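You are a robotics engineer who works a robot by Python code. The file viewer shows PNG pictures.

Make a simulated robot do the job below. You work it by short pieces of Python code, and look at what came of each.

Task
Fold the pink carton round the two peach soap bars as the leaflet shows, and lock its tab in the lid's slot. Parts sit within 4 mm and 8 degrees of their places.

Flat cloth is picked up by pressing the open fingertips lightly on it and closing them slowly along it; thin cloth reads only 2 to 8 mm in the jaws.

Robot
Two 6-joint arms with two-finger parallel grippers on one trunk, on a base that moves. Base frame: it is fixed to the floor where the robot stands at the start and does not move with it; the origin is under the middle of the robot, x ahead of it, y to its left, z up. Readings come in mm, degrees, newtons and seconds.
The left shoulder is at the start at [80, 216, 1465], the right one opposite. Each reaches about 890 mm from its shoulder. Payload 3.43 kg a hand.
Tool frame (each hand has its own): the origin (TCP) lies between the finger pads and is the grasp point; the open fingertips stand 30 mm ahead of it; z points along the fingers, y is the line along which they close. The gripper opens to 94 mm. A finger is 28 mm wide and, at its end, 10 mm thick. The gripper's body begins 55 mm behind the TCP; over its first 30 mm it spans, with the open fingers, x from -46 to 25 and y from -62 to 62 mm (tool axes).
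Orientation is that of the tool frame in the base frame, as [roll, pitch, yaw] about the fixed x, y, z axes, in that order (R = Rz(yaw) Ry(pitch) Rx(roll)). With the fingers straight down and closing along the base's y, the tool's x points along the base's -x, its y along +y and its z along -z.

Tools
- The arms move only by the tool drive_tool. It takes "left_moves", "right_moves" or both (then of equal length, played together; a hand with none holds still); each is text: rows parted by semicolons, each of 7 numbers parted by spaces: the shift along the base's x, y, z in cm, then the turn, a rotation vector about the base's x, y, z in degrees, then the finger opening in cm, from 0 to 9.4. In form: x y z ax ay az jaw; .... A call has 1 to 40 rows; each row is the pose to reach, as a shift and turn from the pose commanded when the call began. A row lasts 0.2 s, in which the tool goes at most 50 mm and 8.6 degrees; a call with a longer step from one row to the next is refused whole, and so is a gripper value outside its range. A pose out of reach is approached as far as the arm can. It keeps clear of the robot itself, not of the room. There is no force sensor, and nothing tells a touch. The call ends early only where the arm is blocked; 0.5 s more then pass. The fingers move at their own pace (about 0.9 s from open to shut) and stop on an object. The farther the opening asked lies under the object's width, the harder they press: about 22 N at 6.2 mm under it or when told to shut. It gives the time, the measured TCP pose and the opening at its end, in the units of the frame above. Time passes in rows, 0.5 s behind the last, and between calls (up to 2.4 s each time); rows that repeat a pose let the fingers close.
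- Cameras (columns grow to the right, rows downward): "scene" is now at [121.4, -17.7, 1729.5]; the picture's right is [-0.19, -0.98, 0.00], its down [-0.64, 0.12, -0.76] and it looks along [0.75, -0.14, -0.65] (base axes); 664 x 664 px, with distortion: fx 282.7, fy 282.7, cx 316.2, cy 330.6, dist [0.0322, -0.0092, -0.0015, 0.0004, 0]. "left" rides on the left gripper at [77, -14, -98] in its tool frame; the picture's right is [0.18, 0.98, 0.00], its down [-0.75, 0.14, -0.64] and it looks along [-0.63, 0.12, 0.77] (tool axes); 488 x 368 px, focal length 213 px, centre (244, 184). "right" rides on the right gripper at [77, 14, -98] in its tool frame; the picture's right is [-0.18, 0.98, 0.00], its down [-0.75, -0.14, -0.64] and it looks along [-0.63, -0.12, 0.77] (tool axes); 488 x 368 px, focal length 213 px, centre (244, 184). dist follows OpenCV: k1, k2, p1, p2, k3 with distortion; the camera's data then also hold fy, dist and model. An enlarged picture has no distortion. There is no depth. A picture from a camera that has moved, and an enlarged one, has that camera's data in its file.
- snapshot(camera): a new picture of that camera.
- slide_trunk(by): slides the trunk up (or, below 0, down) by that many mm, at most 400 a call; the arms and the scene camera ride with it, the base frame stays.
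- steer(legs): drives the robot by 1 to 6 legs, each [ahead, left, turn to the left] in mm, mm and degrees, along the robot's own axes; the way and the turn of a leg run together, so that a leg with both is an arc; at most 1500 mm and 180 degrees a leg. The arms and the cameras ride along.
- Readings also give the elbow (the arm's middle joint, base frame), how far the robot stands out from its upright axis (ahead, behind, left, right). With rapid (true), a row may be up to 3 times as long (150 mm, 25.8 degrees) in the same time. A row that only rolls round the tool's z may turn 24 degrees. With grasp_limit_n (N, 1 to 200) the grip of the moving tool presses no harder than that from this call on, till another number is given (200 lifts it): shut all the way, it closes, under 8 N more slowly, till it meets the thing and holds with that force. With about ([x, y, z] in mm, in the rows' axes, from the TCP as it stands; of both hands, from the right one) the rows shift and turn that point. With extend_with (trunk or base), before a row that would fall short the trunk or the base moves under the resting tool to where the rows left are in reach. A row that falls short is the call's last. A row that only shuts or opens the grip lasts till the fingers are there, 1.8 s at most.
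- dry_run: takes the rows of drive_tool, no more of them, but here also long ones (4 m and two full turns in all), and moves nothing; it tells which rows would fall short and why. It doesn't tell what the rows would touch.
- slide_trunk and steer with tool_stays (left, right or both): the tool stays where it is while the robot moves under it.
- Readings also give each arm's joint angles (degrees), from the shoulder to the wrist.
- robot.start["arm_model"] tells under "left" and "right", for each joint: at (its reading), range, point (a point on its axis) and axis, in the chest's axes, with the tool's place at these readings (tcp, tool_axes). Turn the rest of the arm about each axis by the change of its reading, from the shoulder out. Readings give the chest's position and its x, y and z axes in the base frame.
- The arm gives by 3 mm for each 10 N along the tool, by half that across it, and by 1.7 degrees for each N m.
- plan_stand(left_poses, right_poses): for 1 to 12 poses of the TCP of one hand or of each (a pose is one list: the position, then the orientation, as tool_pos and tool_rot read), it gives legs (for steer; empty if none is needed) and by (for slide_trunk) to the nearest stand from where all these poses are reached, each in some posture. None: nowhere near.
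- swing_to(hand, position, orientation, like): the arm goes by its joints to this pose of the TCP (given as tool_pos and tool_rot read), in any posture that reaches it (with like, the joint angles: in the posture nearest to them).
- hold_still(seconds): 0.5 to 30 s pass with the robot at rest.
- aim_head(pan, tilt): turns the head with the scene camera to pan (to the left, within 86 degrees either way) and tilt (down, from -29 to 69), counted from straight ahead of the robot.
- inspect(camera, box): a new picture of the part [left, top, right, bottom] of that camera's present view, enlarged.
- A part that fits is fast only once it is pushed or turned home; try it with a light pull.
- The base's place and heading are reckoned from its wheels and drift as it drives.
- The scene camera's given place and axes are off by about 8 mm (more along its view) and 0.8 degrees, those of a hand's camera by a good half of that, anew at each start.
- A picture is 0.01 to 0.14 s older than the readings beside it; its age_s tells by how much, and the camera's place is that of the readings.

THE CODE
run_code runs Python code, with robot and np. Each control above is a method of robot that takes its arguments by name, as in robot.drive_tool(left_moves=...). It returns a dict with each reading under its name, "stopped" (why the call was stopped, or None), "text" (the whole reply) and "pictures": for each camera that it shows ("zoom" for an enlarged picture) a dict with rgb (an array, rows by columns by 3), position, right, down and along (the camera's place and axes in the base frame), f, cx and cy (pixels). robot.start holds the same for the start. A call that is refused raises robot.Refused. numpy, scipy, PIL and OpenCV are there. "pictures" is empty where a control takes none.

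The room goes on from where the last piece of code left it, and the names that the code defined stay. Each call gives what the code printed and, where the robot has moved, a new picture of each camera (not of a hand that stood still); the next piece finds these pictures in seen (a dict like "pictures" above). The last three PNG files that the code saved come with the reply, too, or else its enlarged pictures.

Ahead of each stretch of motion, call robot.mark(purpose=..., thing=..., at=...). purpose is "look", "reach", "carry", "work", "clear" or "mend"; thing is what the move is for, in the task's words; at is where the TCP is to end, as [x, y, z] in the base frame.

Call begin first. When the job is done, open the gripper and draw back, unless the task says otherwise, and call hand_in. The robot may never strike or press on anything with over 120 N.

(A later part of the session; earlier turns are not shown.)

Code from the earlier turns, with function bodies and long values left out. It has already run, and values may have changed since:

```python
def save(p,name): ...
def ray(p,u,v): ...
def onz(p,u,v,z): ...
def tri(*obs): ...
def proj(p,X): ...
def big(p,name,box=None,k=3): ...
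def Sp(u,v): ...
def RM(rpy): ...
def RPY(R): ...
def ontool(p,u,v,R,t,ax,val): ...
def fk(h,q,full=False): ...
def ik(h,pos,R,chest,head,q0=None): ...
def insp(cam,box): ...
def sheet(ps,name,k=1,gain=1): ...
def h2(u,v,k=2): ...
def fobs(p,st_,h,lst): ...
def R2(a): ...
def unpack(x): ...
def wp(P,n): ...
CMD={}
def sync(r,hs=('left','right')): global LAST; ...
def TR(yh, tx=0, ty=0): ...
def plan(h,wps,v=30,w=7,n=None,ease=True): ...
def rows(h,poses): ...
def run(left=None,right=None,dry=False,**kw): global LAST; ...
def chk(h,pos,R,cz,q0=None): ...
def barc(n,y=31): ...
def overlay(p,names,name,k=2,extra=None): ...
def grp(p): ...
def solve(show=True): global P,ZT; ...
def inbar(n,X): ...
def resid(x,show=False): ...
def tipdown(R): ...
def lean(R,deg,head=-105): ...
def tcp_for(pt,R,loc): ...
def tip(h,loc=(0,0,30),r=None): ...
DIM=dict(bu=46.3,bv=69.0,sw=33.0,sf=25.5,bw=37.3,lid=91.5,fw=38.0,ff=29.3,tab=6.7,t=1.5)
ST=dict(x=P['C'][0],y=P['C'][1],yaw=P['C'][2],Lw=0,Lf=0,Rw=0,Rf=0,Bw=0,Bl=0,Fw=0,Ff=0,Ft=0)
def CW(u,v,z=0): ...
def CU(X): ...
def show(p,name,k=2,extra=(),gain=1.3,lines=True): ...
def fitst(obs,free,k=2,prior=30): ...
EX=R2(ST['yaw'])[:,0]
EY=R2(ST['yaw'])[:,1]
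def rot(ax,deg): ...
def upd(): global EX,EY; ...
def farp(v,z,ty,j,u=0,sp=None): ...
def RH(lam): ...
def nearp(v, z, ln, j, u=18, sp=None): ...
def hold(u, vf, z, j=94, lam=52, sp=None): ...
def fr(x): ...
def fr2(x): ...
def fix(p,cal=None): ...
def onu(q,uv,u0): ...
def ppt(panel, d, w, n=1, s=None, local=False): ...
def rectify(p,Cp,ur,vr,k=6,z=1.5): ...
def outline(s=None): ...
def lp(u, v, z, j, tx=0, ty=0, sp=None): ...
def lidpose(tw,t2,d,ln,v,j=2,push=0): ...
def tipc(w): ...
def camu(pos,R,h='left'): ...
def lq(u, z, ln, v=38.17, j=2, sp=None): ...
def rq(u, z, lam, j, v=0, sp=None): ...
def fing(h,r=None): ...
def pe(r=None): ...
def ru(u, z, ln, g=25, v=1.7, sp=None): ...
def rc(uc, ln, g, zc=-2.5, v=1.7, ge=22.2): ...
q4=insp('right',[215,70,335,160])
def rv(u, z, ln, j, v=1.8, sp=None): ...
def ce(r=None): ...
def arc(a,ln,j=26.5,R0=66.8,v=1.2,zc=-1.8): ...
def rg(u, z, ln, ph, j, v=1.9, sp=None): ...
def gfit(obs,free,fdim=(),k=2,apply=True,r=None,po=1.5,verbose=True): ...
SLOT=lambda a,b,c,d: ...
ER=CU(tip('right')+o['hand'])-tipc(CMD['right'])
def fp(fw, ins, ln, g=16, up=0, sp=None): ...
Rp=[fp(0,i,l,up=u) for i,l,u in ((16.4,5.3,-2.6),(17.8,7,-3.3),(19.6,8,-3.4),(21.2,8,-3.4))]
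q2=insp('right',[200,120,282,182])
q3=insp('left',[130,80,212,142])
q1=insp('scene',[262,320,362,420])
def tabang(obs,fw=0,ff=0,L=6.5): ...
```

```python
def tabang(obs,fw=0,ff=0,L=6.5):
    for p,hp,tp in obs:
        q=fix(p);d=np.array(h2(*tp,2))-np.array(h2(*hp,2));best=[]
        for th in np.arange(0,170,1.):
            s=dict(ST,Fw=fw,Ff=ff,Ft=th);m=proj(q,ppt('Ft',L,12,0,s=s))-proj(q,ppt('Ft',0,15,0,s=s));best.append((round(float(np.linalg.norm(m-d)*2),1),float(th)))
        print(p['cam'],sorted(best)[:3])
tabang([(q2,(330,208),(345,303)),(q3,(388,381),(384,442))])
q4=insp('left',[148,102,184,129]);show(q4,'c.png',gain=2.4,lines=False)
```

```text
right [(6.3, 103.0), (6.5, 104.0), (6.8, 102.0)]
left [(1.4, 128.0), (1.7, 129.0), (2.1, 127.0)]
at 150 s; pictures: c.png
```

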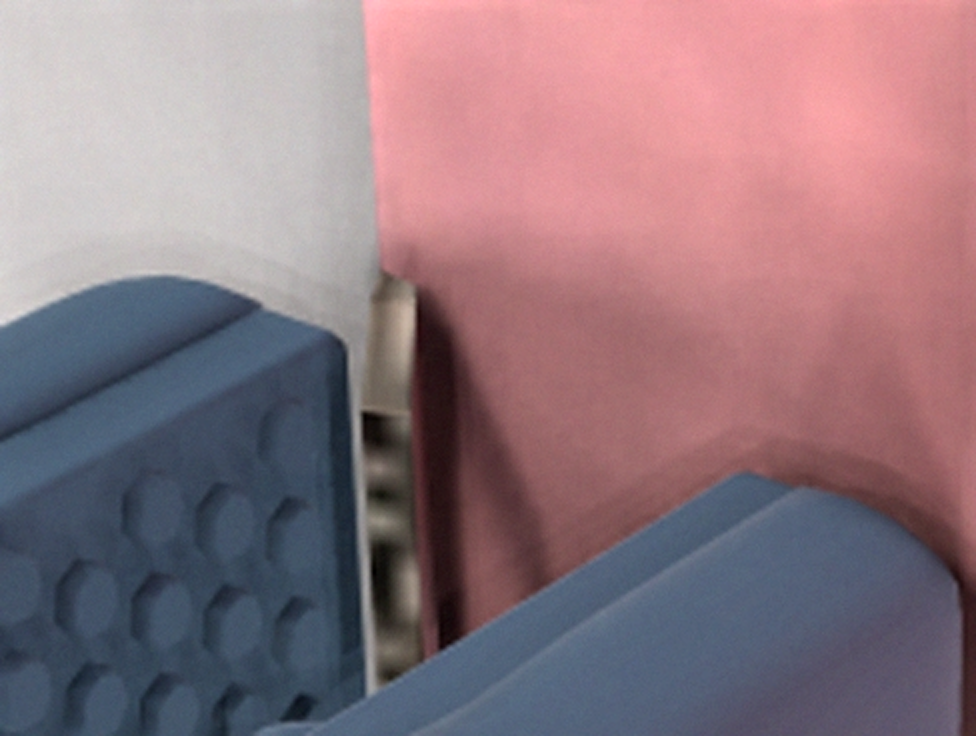

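```python
q2=insp('right',[200,120,282,182]);show(q2,'b.png',gain=1.9,lines=False)
q3=insp('left',[130,80,212,142]);show(q3,'c.png',gain=1.9,lines=False)
```

```text
at 150 s; pictures: b.png, c.png
```

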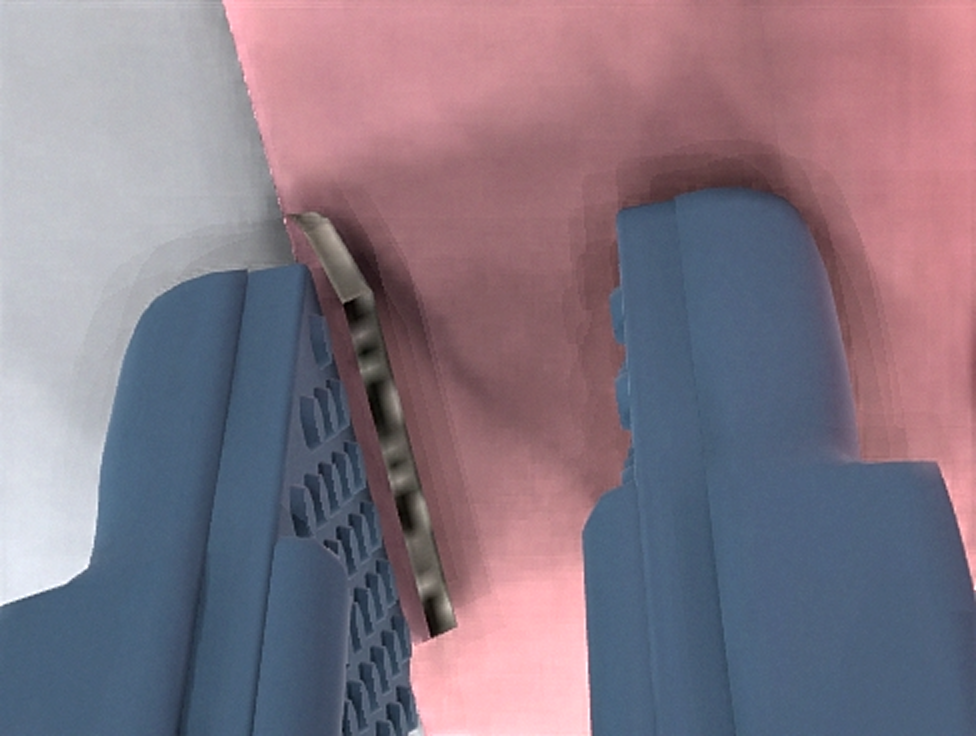

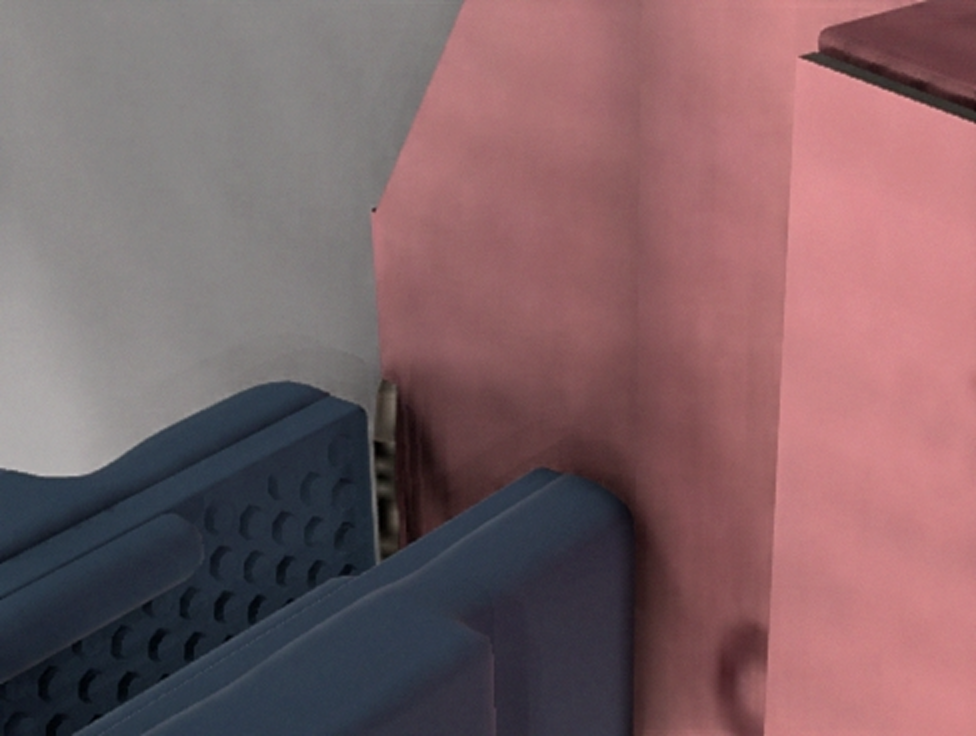

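```python
run(right=[fp(0,22.4,8,up=-1.3),fp(0,22.4,8,up=-1.3)])
print('left tip',CU(tip('left')),'right pad edge',pe())
q3=insp('left',[130,80,212,142]);show(q3,'c.png',gain=1.9,lines=False)
q2=insp('right',[200,120,282,182]);show(q2,'b.png',gain=1.9,lines=False)
```

```text
2 rows t 150.1 stopped None chest z 1496.9
right [705.3, -140.7, 893.6] err [-3.98  0.04  2.92] rot err [ 0.33  0.62 -0.09] open 15.7 q [-34.3, 22.9, 0.0, 59.1, -5.5, -88.7, 51.0]
["right joints allow a turn about the tool's z of: [120.0, -220.0]"]
left tip [ 8.36 36.84 38.77] right pad edge [-110.62   -1.63    3.62]
at 150 s; pictures: scene, c.png, b.png
```

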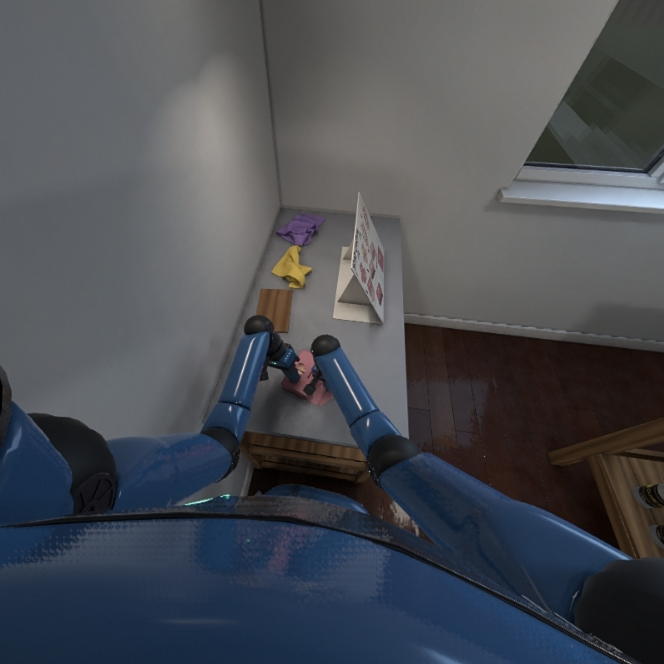

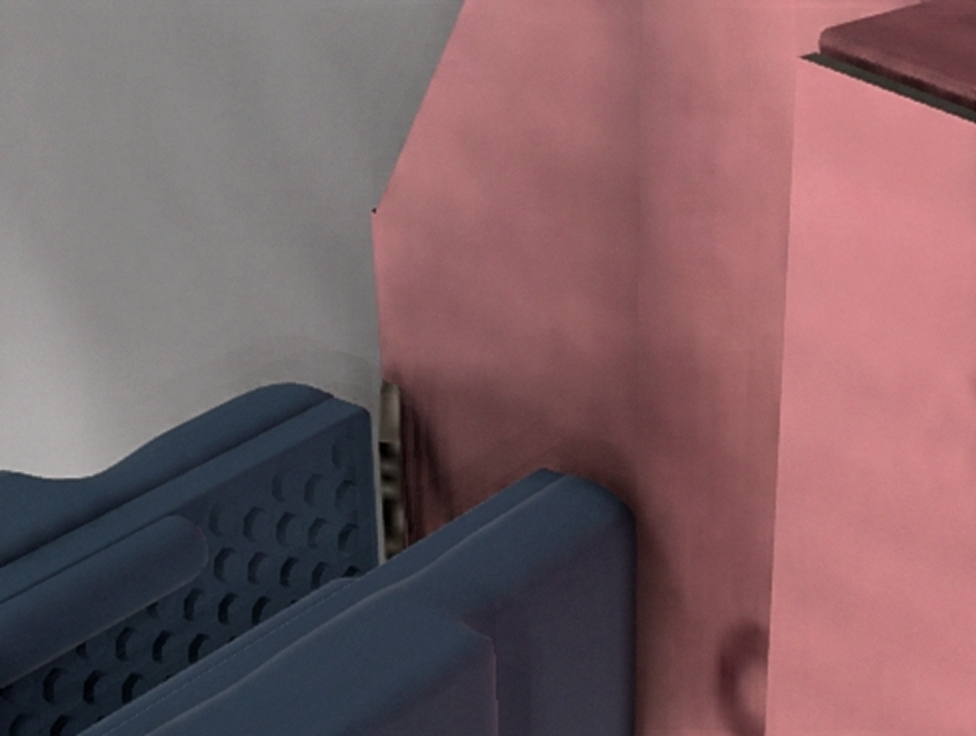

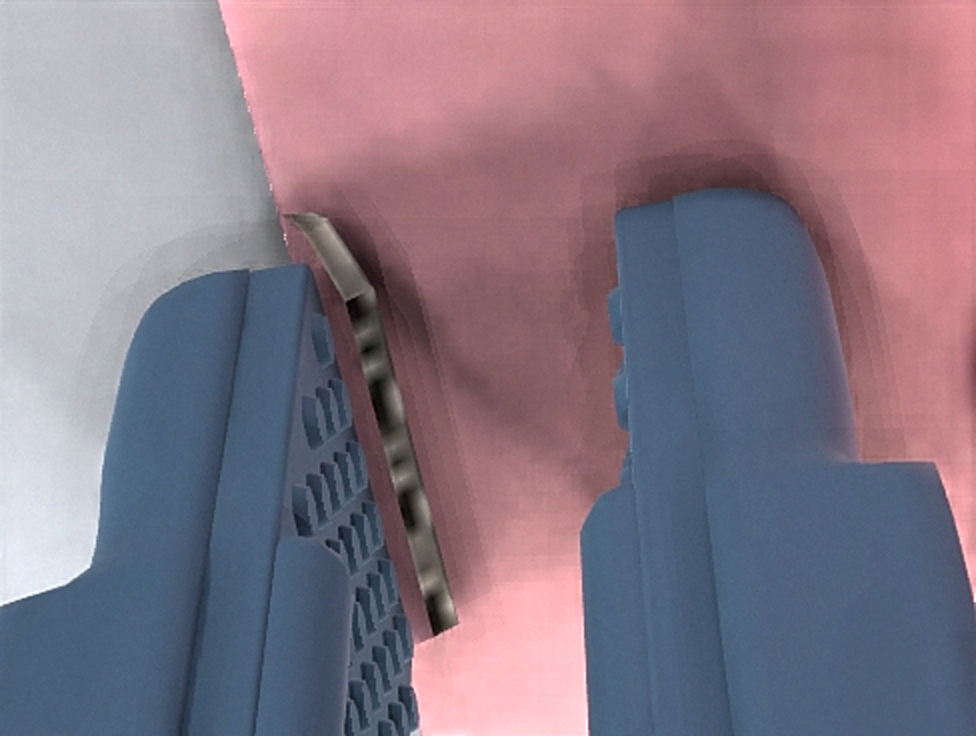

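```python
q2=insp('right',[200,120,282,182]);show(q2,'b.png',gain=1.9,lines=False)
tabang([(q2,(303,216),(362,295))])
```

```text
right [(7.2, 128.0), (7.3, 129.0), (7.6, 127.0)]
at 150 s; pictures: b.png
```

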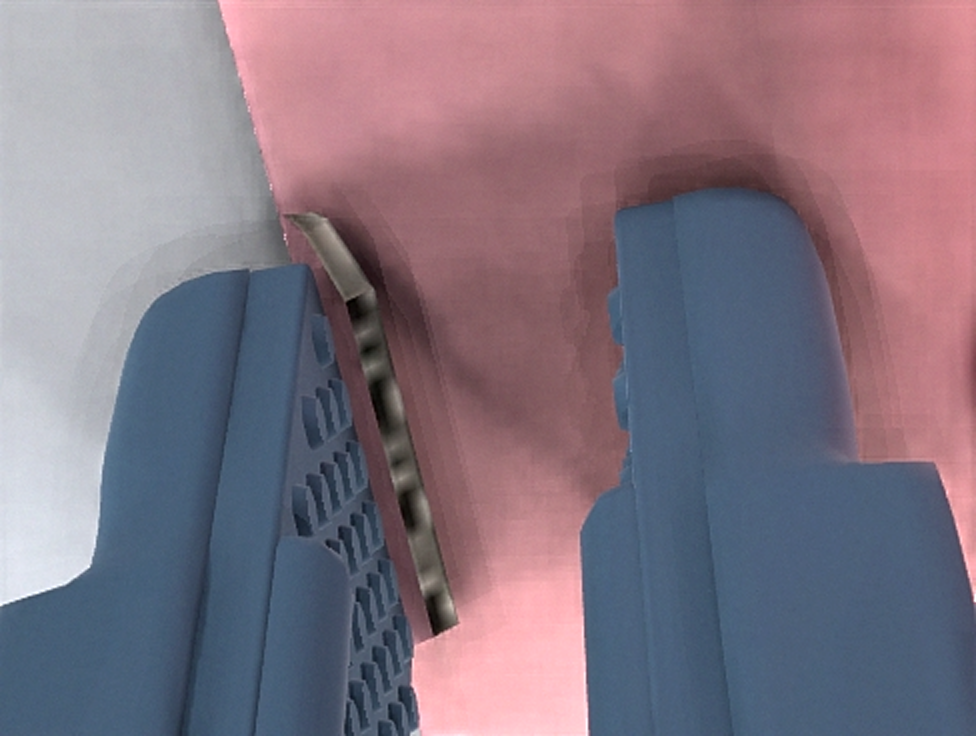

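```python
run(right=[fp(0,22.4,8,up=-.4)]*3)
print('left tip',CU(tip('left')),'right pad edge',pe())
q3=insp('left',[130,80,212,142]);show(q3,'c.png',gain=1.9,lines=False)
q2=insp('right',[200,120,282,182]);show(q2,'b.png',gain=1.9,lines=False)
```

```text
3 rows t 150.9 stopped None chest z 1496.9
right [707.7, -141.1, 895.4] err [-1.59 -0.35  3.82] rot err [ 0.2   0.58 -0.09] open 16.1 q [-34.4, 22.9, 0.0, 59.2, -5.4, -88.7, 51.1]
["right joints allow a turn about the tool's z of: [120.0, -220.0]"]
left tip [ 8.45 36.84 38.7 ] right pad edge [-108.47   -0.89    5.42]
at 151 s; pictures: scene, c.png, b.png
```

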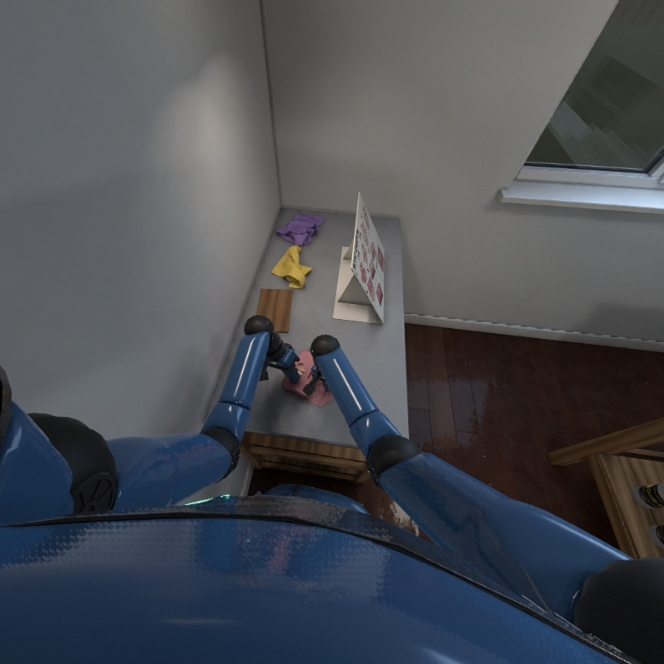

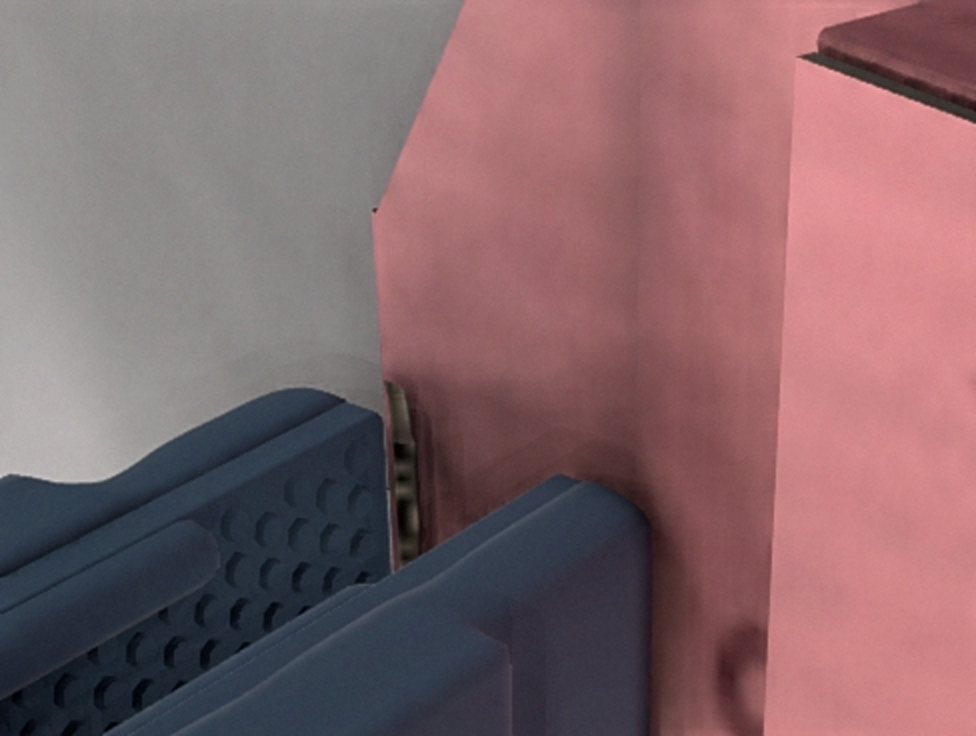

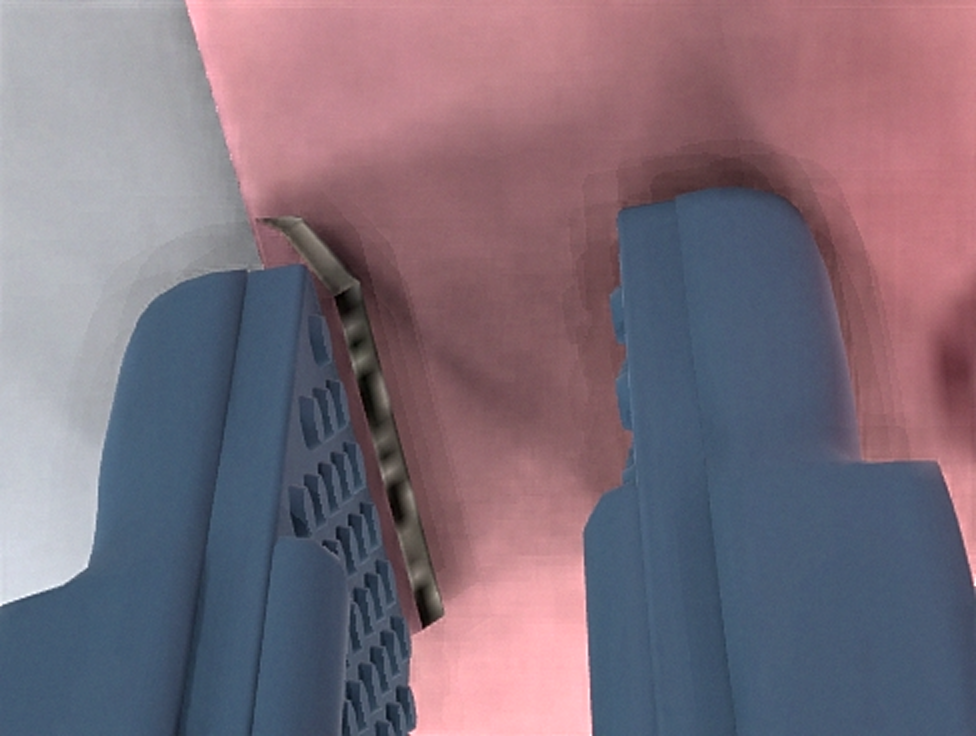

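```python
def ue(u,z,ln,g,v=0,sp=None):   # upper (+u) pad's tip edge at the real place (u,z)
    R=rot(EY,ln)@TR(ST['yaw']);w=(tcp_for(CW(*(np.array([u,v,z])-ER)),R,(0,g/2,30)),R,g);return w+((sp,) if sp else ())
Rp=plan('right',[fp(6,16.5,3,sp=6),fp(17,13,-2),ue(-99,33,-6,16),ue(-112,40,-9,16),ue(-126,34,-12,16),ue(-124,10,-12,16)],v=13,w=5)
for p,R,j in Rp: print(CU(p+R@np.array([0,19,30.]))+ER,CU(p+R@np.array([0,8,30.]))+ER,CU(p+R@np.array([0,-19,30.]))+ER)
pL,RL,jL=CMD['left'];Lp=[(pL,RL,jL)]*2+plan('left',[(pL+EX*2.6,RL,jL)],n=4)
run(left=Lp,right=Rp,dry=True)
robot.mark(purpose='reach',thing='front wall of the pink carton',at=Rp[-1][0].round().tolist())
run(left=Lp,right=Rp)
print('left tip',CU(tip('left')),'right pad edge',pe())
ST['Fw']=22;ST['Ft']=88;ST['Bw']=88.5;ST['Bl']=91.5
q3=insp('left',[90,55,290,205]);show(q3,'c.png',gain=1.7)
q2=insp('right',[225,110,315,178]);show(q2,'b.png',gain=1.9,lines=False)
q1=insp('right',[215,0,488,240]);show(q1,'a.png',gain=1.5)
```

```text
[-82.95   0.     1.5 ] [-93.88   0.     2.76] [-120.71    0.      5.84]
[-85.96   0.     5.33] [-96.94   0.     6.03] [-123.89    0.      7.74]
[-87.5    0.    13.87] [-98.5    0.    13.77] [-125.5     0.     13.54]
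[-87.73   0.    26.79] [-98.71   0.    26.01] [-125.64    0.     24.1 ]
[-90.18  -0.    36.97] [-101.1    -0.     35.67] [-127.91    0.     32.46]
[-101.28   -0.     41.73] [-112.14   -0.     40.01] [-138.81   -0.     35.77]
[-113.29   -0.     38.71] [-124.08   -0.     36.59] [-150.58   -0.     31.39]
[-115.2   -0.    31.7] [-125.96   -0.     29.41] [-152.37   -0.     23.8 ]
[-114.37   -0.     19.74] [-125.13    0.     17.46] [-151.54   -0.     11.84]
[-113.24   -0.     12.29] [-124.   -0.   10.] [-150.41   -0.      4.39]
10 rows: every row is in reach
10 rows t 153.3 stopped None chest z 1496.9
left [829.5, -164.1, 926.8] err [-2.11 -0.39  0.82] rot err [-0.09  0.05 -0.35] open 1.5 q [3.6, 9.4, 0.0, 81.3, 24.9, -99.2, -17.6]
right [672.2, -120.7, 897.4] err [ 0.13 -0.09  1.15] rot err [ 0.06  0.31 -0.09] open 15.9 q [-24.4, 8.0, 0.0, 80.7, 8.9, -81.0, 39.8]
["left joints allow a turn about the tool's z of: [150.0, -190.0]", "right joints allow a turn about the tool's z of: [130.0, -210.0]"]
left tip [ 8.9  36.82 38.32] right pad edge [-138.66    0.14    4.89]
at 153 s; pictures: scene, right, c.png, b.png, a.png
```

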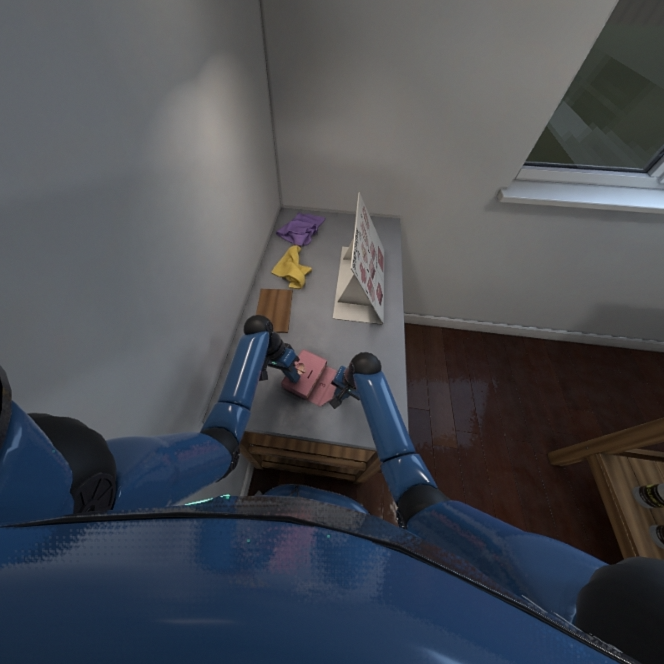

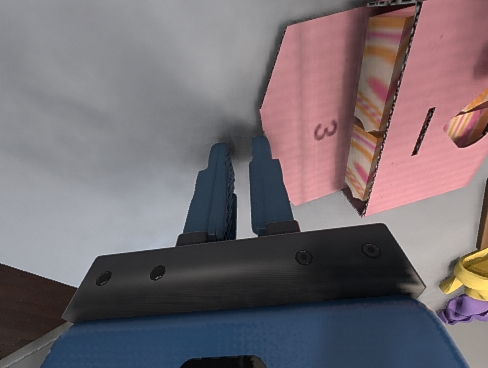

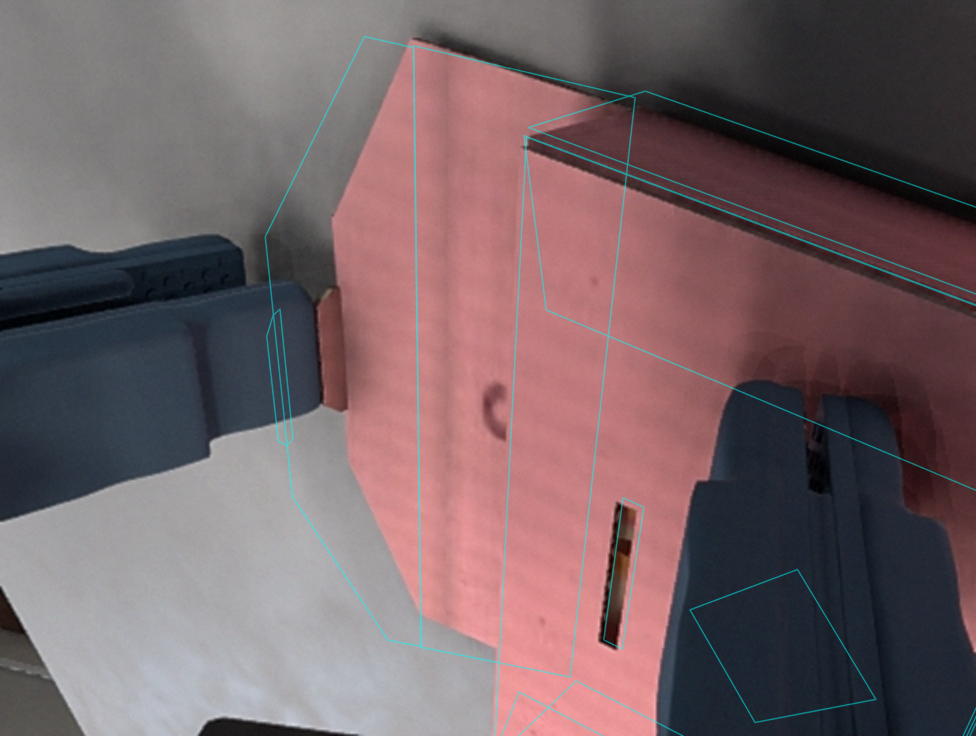

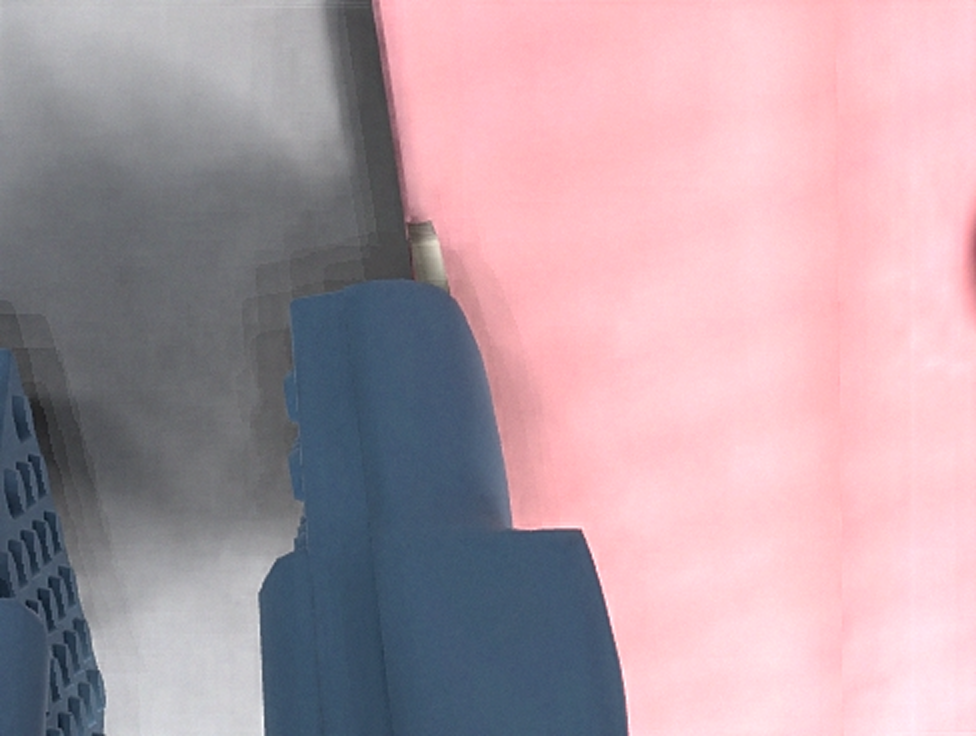

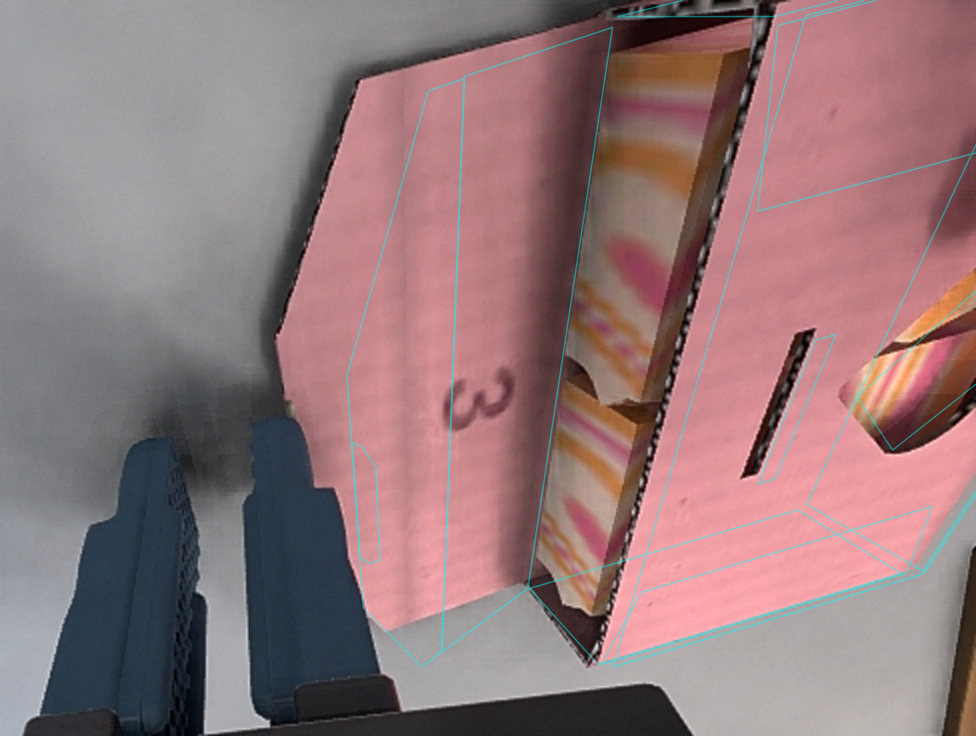

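```python
def le(u,z,ln,g,v=0,sp=None,c=0):   # lower (-u) pad's tip edge at the real place (u,z); c: that far toward the finger's heel
    R=rot(EY,ln)@TR(ST['yaw']);w=(tcp_for(CW(*(np.array([u,v,z])-ER)),R,(0,-g/2-c,30)),R,g);return w+((sp,) if sp else ())
Rp=plan('right',[ue(-124,22,-12,16),le(-121,17,-10,30)],v=11)
Rp=[(p,R,16 if i<1 else 30) for i,(p,R,j) in enumerate(Rp)]
robot.mark(purpose='mend',thing='front wall of the pink carton',at=Rp[-1][0].round().tolist())
run(right=Rp)
print('left tip',CU(tip('left')),'right pad edge',pe())
ST['Fw']=6;ST['Ft']=80
q3=insp('left',[130,80,212,142]);show(q3,'c.png',gain=1.9,lines=False)
q2=insp('right',[195,100,285,168]);show(q2,'b.png',gain=1.5,lines=False)
```

```text
5 rows t 154.7 stopped None chest z 1495.9
right [694.3, -135.1, 910.6] err [-1.19 -1.82  2.88] rot err [-0.27 -0.08  0.01] open 29.7 q [-27.4, 11.4, 0.0, 78.6, 7.3, -82.8, 43.3]
["right joints allow a turn about the tool's z of: [120.0, -210.0]"]
left tip [ 9.99 38.91 39.54] right pad edge [-119.97   -2.07   16.93]
at 155 s; pictures: scene, right, c.png, b.png
```

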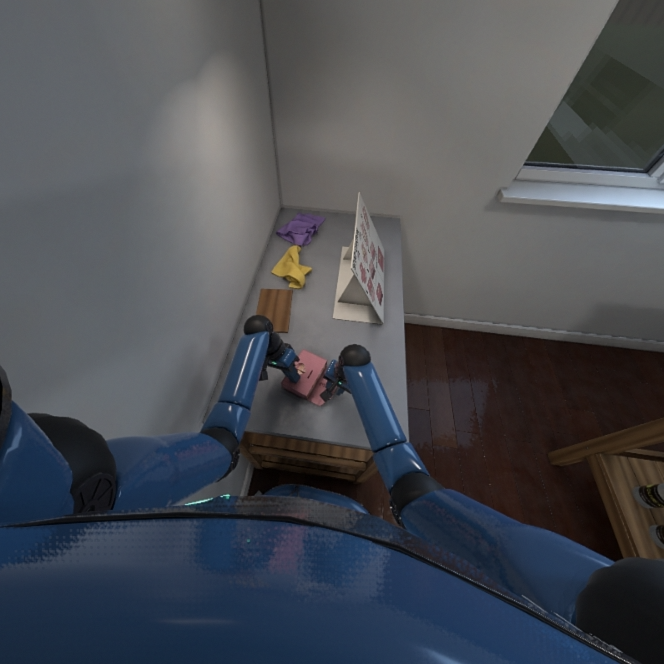

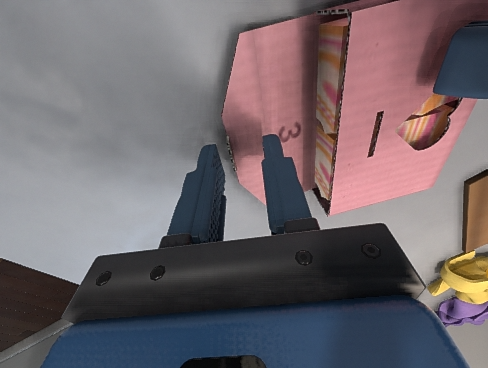

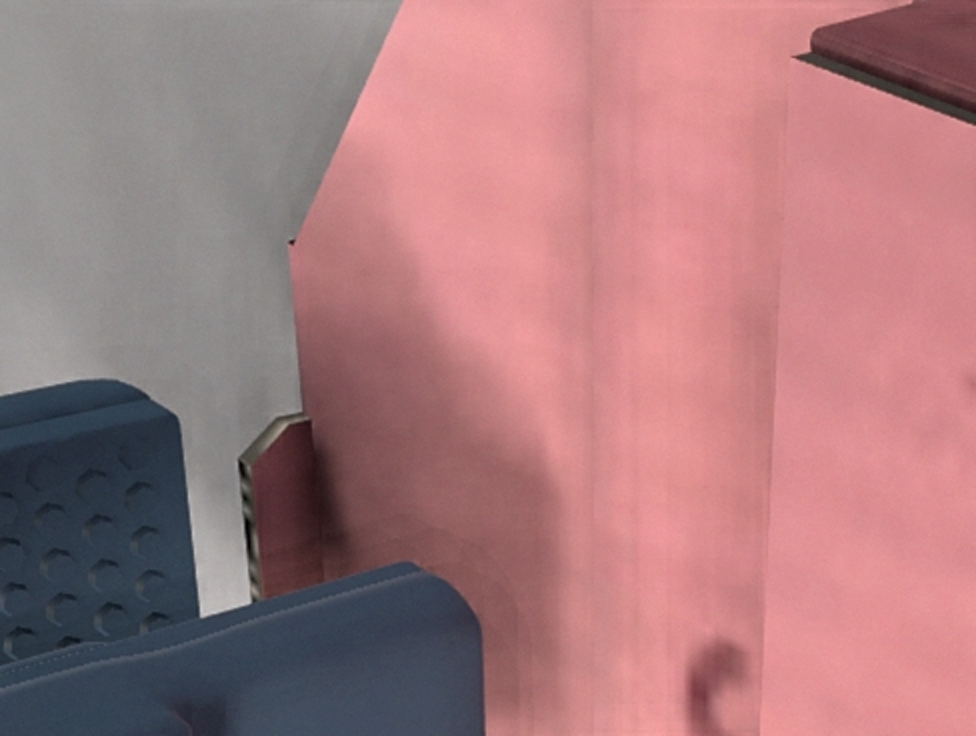

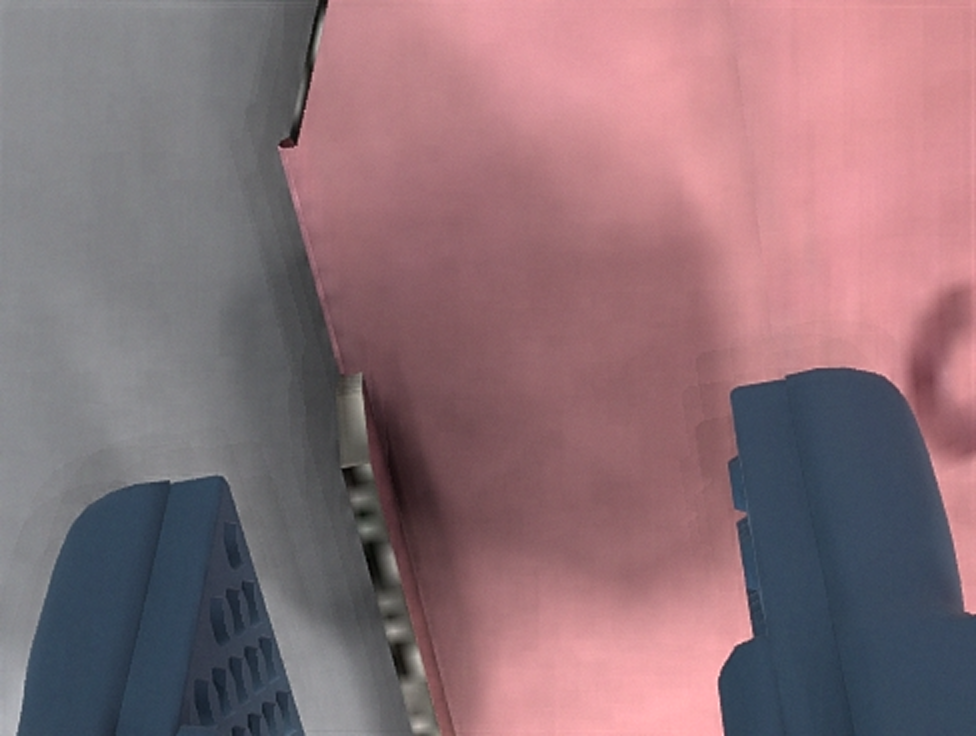

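```python
tabang([(q3,(311,418),(247,459)),(q2,(352,372),(356,466))],fw=8)
S1=insp('scene',[284,364,336,416]);show(S1,'a.png',gain=1.4,lines=False)
R1=insp('right',[205,0,420,225]);show(R1,'b.png',gain=1.5,lines=False)
L1=insp('left',[110,60,250,200]);show(L1,'c.png',gain=1.6,lines=False)
```

```text
left [(5.3, 66.0), (5.3, 67.0), (5.4, 65.0)]
right [(2.6, 71.0), (2.9, 70.0), (3.5, 72.0)]
at 155 s; pictures: a.png, b.png, c.png
```

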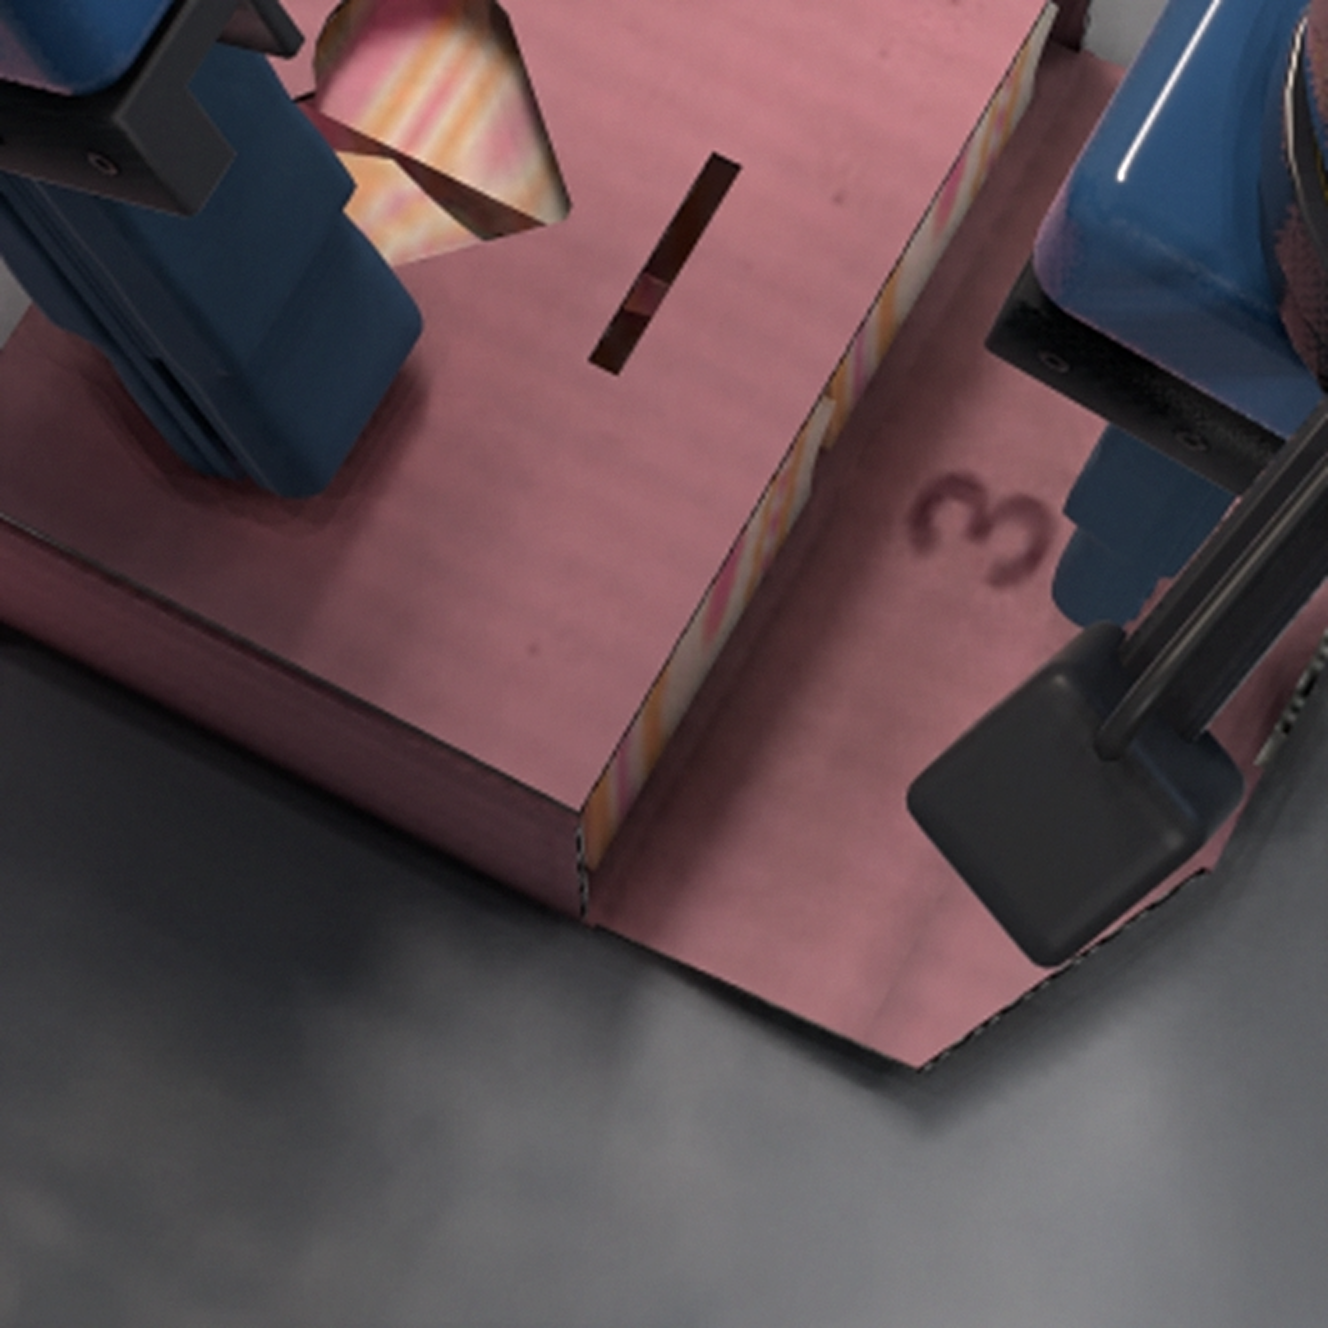

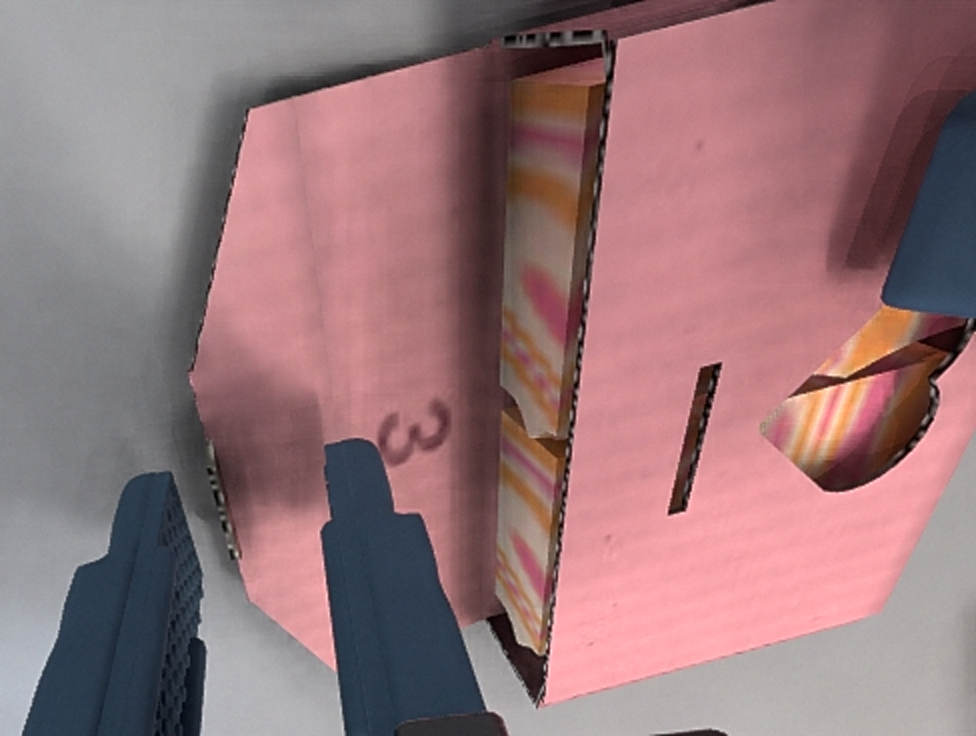

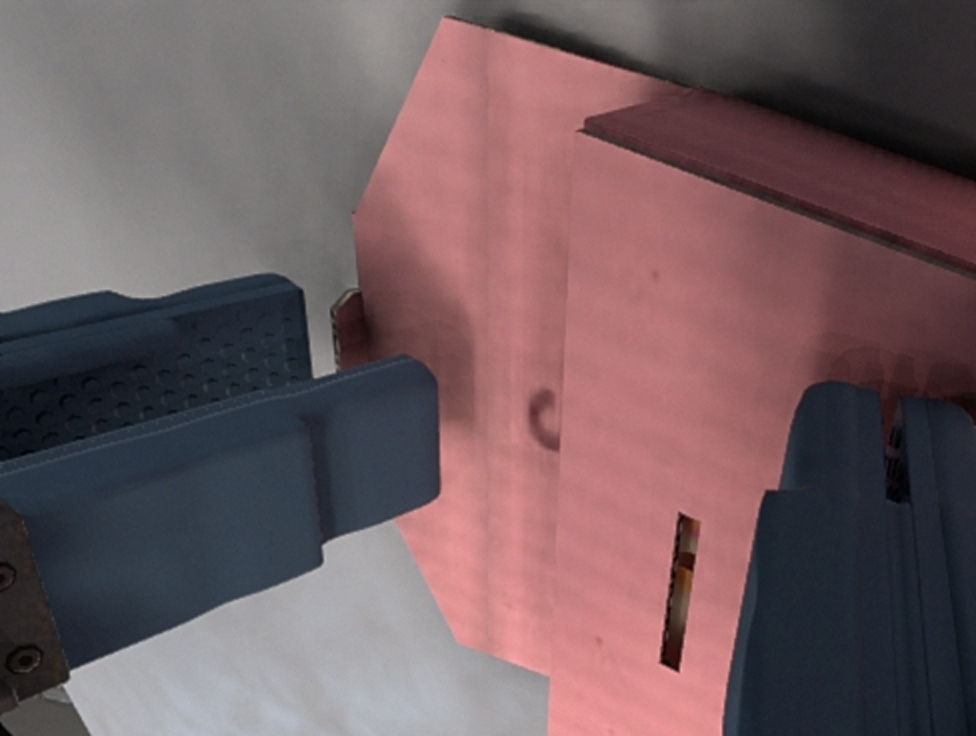

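```python
oS=[(('Bl',92.3,68.5,-1),(578,811))]+SLOT((589,359),(617,377),(715,152),(742,166))+[(('Fw',1,68.4,1),(600,927)),(('Fw',1,-68.4,1),(1086,52)),(('Ff',0,68.4,1),(866,1040)),(('Ff',8.3,68.4,1),(918,1066)),(('Ff','ff',29.8,1),(1204,868))]
oL=[(('Ff',8.3,68.4,1),(443,17)),(('Ff',0,68.4,1),(486,29)),(('Ff','ff',29.8,1),(354,214)),(('Ff',8.3,-68.4,1),(458,645)),(('Bl',92.3,68.5,-1),(577,131))]+SLOT((700,520),(679,512),(678,671),(659,663))+[(('T',13.7,-16.05,29.8),(303,289))]
oR=[(('Bl',92.3,68.5,-1),(618,39)),(('Bl',92.3,-68.5,-1),(543,705))]+SLOT((722,362),(701,367),(687,511),(668,515))+[(('Ff',8.3,68.4,1),(249,109)),(('Ff',0,68.4,1),(294,98)),(('Ff','ff',29.8,1),(194,371)),(('Ff','ff',-29.8,1),(250,601)),(('T',13.7,-16.05,29.8),(168,472)),(('T',13.7,16.05,29.8),(324,446))]
ST['Ft']=70
s,o=gfit([(S1,oS),(L1,oL),(R1,oR)],['x','y','yaw','Bw','Bl','Fw','Ff'],[],apply=True)
ER2=CU(tip('right')+o['hand'])-tipc(CMD['right']);print('real-cmd',ER2,ER,'left cmd',tipc(CMD['left']))
print('slot',ppt('Bl',64.5,0,-1,local=True),ppt('Bl',68.7,0,-1,local=True),'lid edge',ppt('Bl',92.3,0,-1,local=True),'fold',ppt('Ft',0,0,0,local=True))
```

```text
{'x': 793.3, 'y': -186.5, 'yaw': -28.1, 'Lw': 92.0, 'Lf': 88.0, 'Rw': 90.0, 'Rf': 90.0, 'Bw': 92.9, 'Bl': 87.2, 'Fw': 9.7, 'Ff': -2.4, 'Ft': 70.0} {} {'left': array([-0.49,  1.72,  0.56]), 'right': array([ 0.31, -1.46, -0.74]), 'hand': array([-1.14,  0.58, -0.11])}
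scene [[0.3, 0.2], [-0.1, 0.3], [0.0, -0.2], [-0.4, 0.0], [-0.1, 0.0], [-0.3, -0.6], [0.6, 0.3], [-0.9, -0.1], [0.1, 0.2], [0.6, -0.1]]
left [[-0.1, -0.0], [0.2, 0.3], [-0.1, -0.0], [0.1, -0.4], [-0.6, -0.2], [0.1, 0.3], [-0.1, -0.1], [0.2, 0.3], [0.1, -0.0], [0.0, -0.0]]
right [[-0.2, -0.1], [0.4, -0.1], [0.1, -0.1], [-0.1, 0.0], [-0.2, -0.2], [-0.1, 0.1], [0.1, 0.1], [0.5, -0.2], [-0.7, 0.3], [0.1, 0.1], [0.0, 0.1], [-0.0, -0.0]]
real-cmd [-1.23 -1.69  2.79] [-0.95 -0.21  2.95] left cmd [ 9.9  38.17 37.5 ]
slot [-18.82   0.    36.64] [-23.02   0.    36.62] lid edge [-46.62   0.    36.55] fold [-113.62    0.     10.64]
at 155 s; pictures: none, as the robot has not moved
```

```python
ER=np.array([-1.1,-1.0,2.85])
def dv(a): a=np.radians(a);return np.array([-np.cos(a),np.sin(a)])
def push(fw,ff,ln,t,g=30,inn=0,sp=None):
    H2=np.array([-47.5,.5])+DIM['fw']*dv(fw);ph=fw+ff;no=dv(ph-90)
    if ph<=90-ln:   # the pad's face or its tip edge bears on the flap
        e=H2+DIM['ff']*dv(ph)+no-t*dv(max(ph,90+ln))-inn*dv(fw)
    else:           # the finger's heel bears on it; t is counted to the heel's point of touch
        c=H2+(DIM['ff']-t)*dv(ph)+no*5.5;e=c+6.7*dv(180+ln)-4.5*dv(90+ln)
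    return le(e[0],e[1],ln,g,sp=sp)
A=plan('right',[le(-118,9,-13,30),le(-115.5,4.5,-15,30)],n=3)
B=[push(fw,ff,ln,t,inn=i) for fw,ff,ln,t,i in ((9.5,0,-16,5,.6),(12.5,1,-21,5.3,1),(18,4,-28,5.8,1),(27,7,-35,6,.8),(39,10,-42,6,.5),(52,12,-47,6,0),(65,15,-50,6,0),(77,18,-50,5.8,0),(86,23,-50,5.5,0),(89,31,-50,5.3,0))]
for p,R,j in A+B: print(CU(p+R@np.array([0,-15,30.]))+ER,'heel z',round((CU(p+R@np.array([0,-26,30.]))+ER)[2],1),'upper',CU(p+R@np.array([0,15,30.]))+ER,'rail',CU(p+R@np.array([0,62,-55.]))[[0,2]].round(),CU(p+R@np.array([0,-62,-55.]))[2].round())
run(right=A+B,dry=True)
```

```text
[-120.3    -0.02   13.46] heel z 11.3 upper [-90.88  -0.11  19.31] rail [-60. 109.] 85.0
[-117.05    0.01    7.25] heel z 4.6 upper [-87.91   0.01  14.38] rail [-61. 105.] 76.0
[-115.5   -0.     4.5] heel z 1.7 upper [-86.52   0.    12.26] rail [-62. 104.] 72.0
[-111.69    0.      5.65] heel z 2.6 upper [-82.85  -0.    13.92] rail [-60. 106.] 72.0
[-110.07    0.      9.33] heel z 5.4 upper [-82.06   0.    20.09] rail [-68. 113.] 69.0
[-107.15   -0.     16.71] heel z 11.5 upper [-80.66   0.    30.79] rail [-78. 125.] 67.0
[-101.74    0.     27.8 ] heel z 21.5 upper [-77.16   0.    45.  ] rail [-86. 139.] 68.0
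[-92.44  -0.    40.72] heel z 33.4 upper [-70.15  -0.    60.79] rail [-91. 153.] 70.0
[-81.86  -0.    50.58] heel z 42.5 upper [-61.4   -0.    72.52] rail [-90. 162.] 71.0
[-68.55   0.    57.32] heel z 48.9 upper [-49.27   0.    80.3 ] rail [-83. 168.] 73.0
[-55.07  -0.    60.63] heel z 52.2 upper [-35.79  -0.    83.61] rail [-70. 171.] 76.0
[-43.53  -0.    60.87] heel z 52.4 upper [-24.24  -0.    83.86] rail [-58. 172.] 77.0
[-37.29  -0.    59.46] heel z 51.0 upper [-18.01  -0.    82.44] rail [-52. 170.] 75.0
13 rows: every row is in reach
at 155 s; pictures: scene
```

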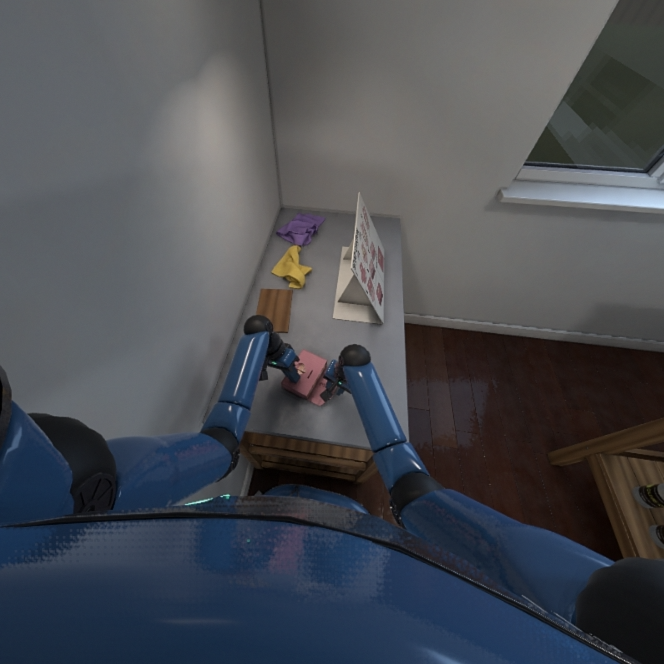

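```python
robot.mark(purpose='work',thing='front wall of the pink carton',at=B[-1][0].round().tolist())
run(right=A+B[:4])
print('left tip',CU(tip('left')),'right pad edge',pe())
ST['Fw']=27;ST['Ff']=7
q3=insp('left',[100,55,250,168]);show(q3,'c.png',gain=1.8,extra=fing('right'))
q2=insp('right',[190,100,300,183]);show(q2,'b.png',gain=1.6,lines=False)
```

```text
7 rows t 156.9 stopped None chest z 1495.9
right [699.2, -137.2, 922.3] err [-1.45 -1.3   2.66] rot err [-0.26  0.14  0.01] open 29.8 q [-19.2, 3.9, 0.0, 84.2, 30.0, -68.9, 28.9]
["right joints allow a turn about the tool's z of: [140.0, -200.0]"]
left tip [ 9.43 38.86 39.52] right pad edge [-101.22   -1.     27.66]
at 157 s; pictures: scene, right, c.png, b.png
```

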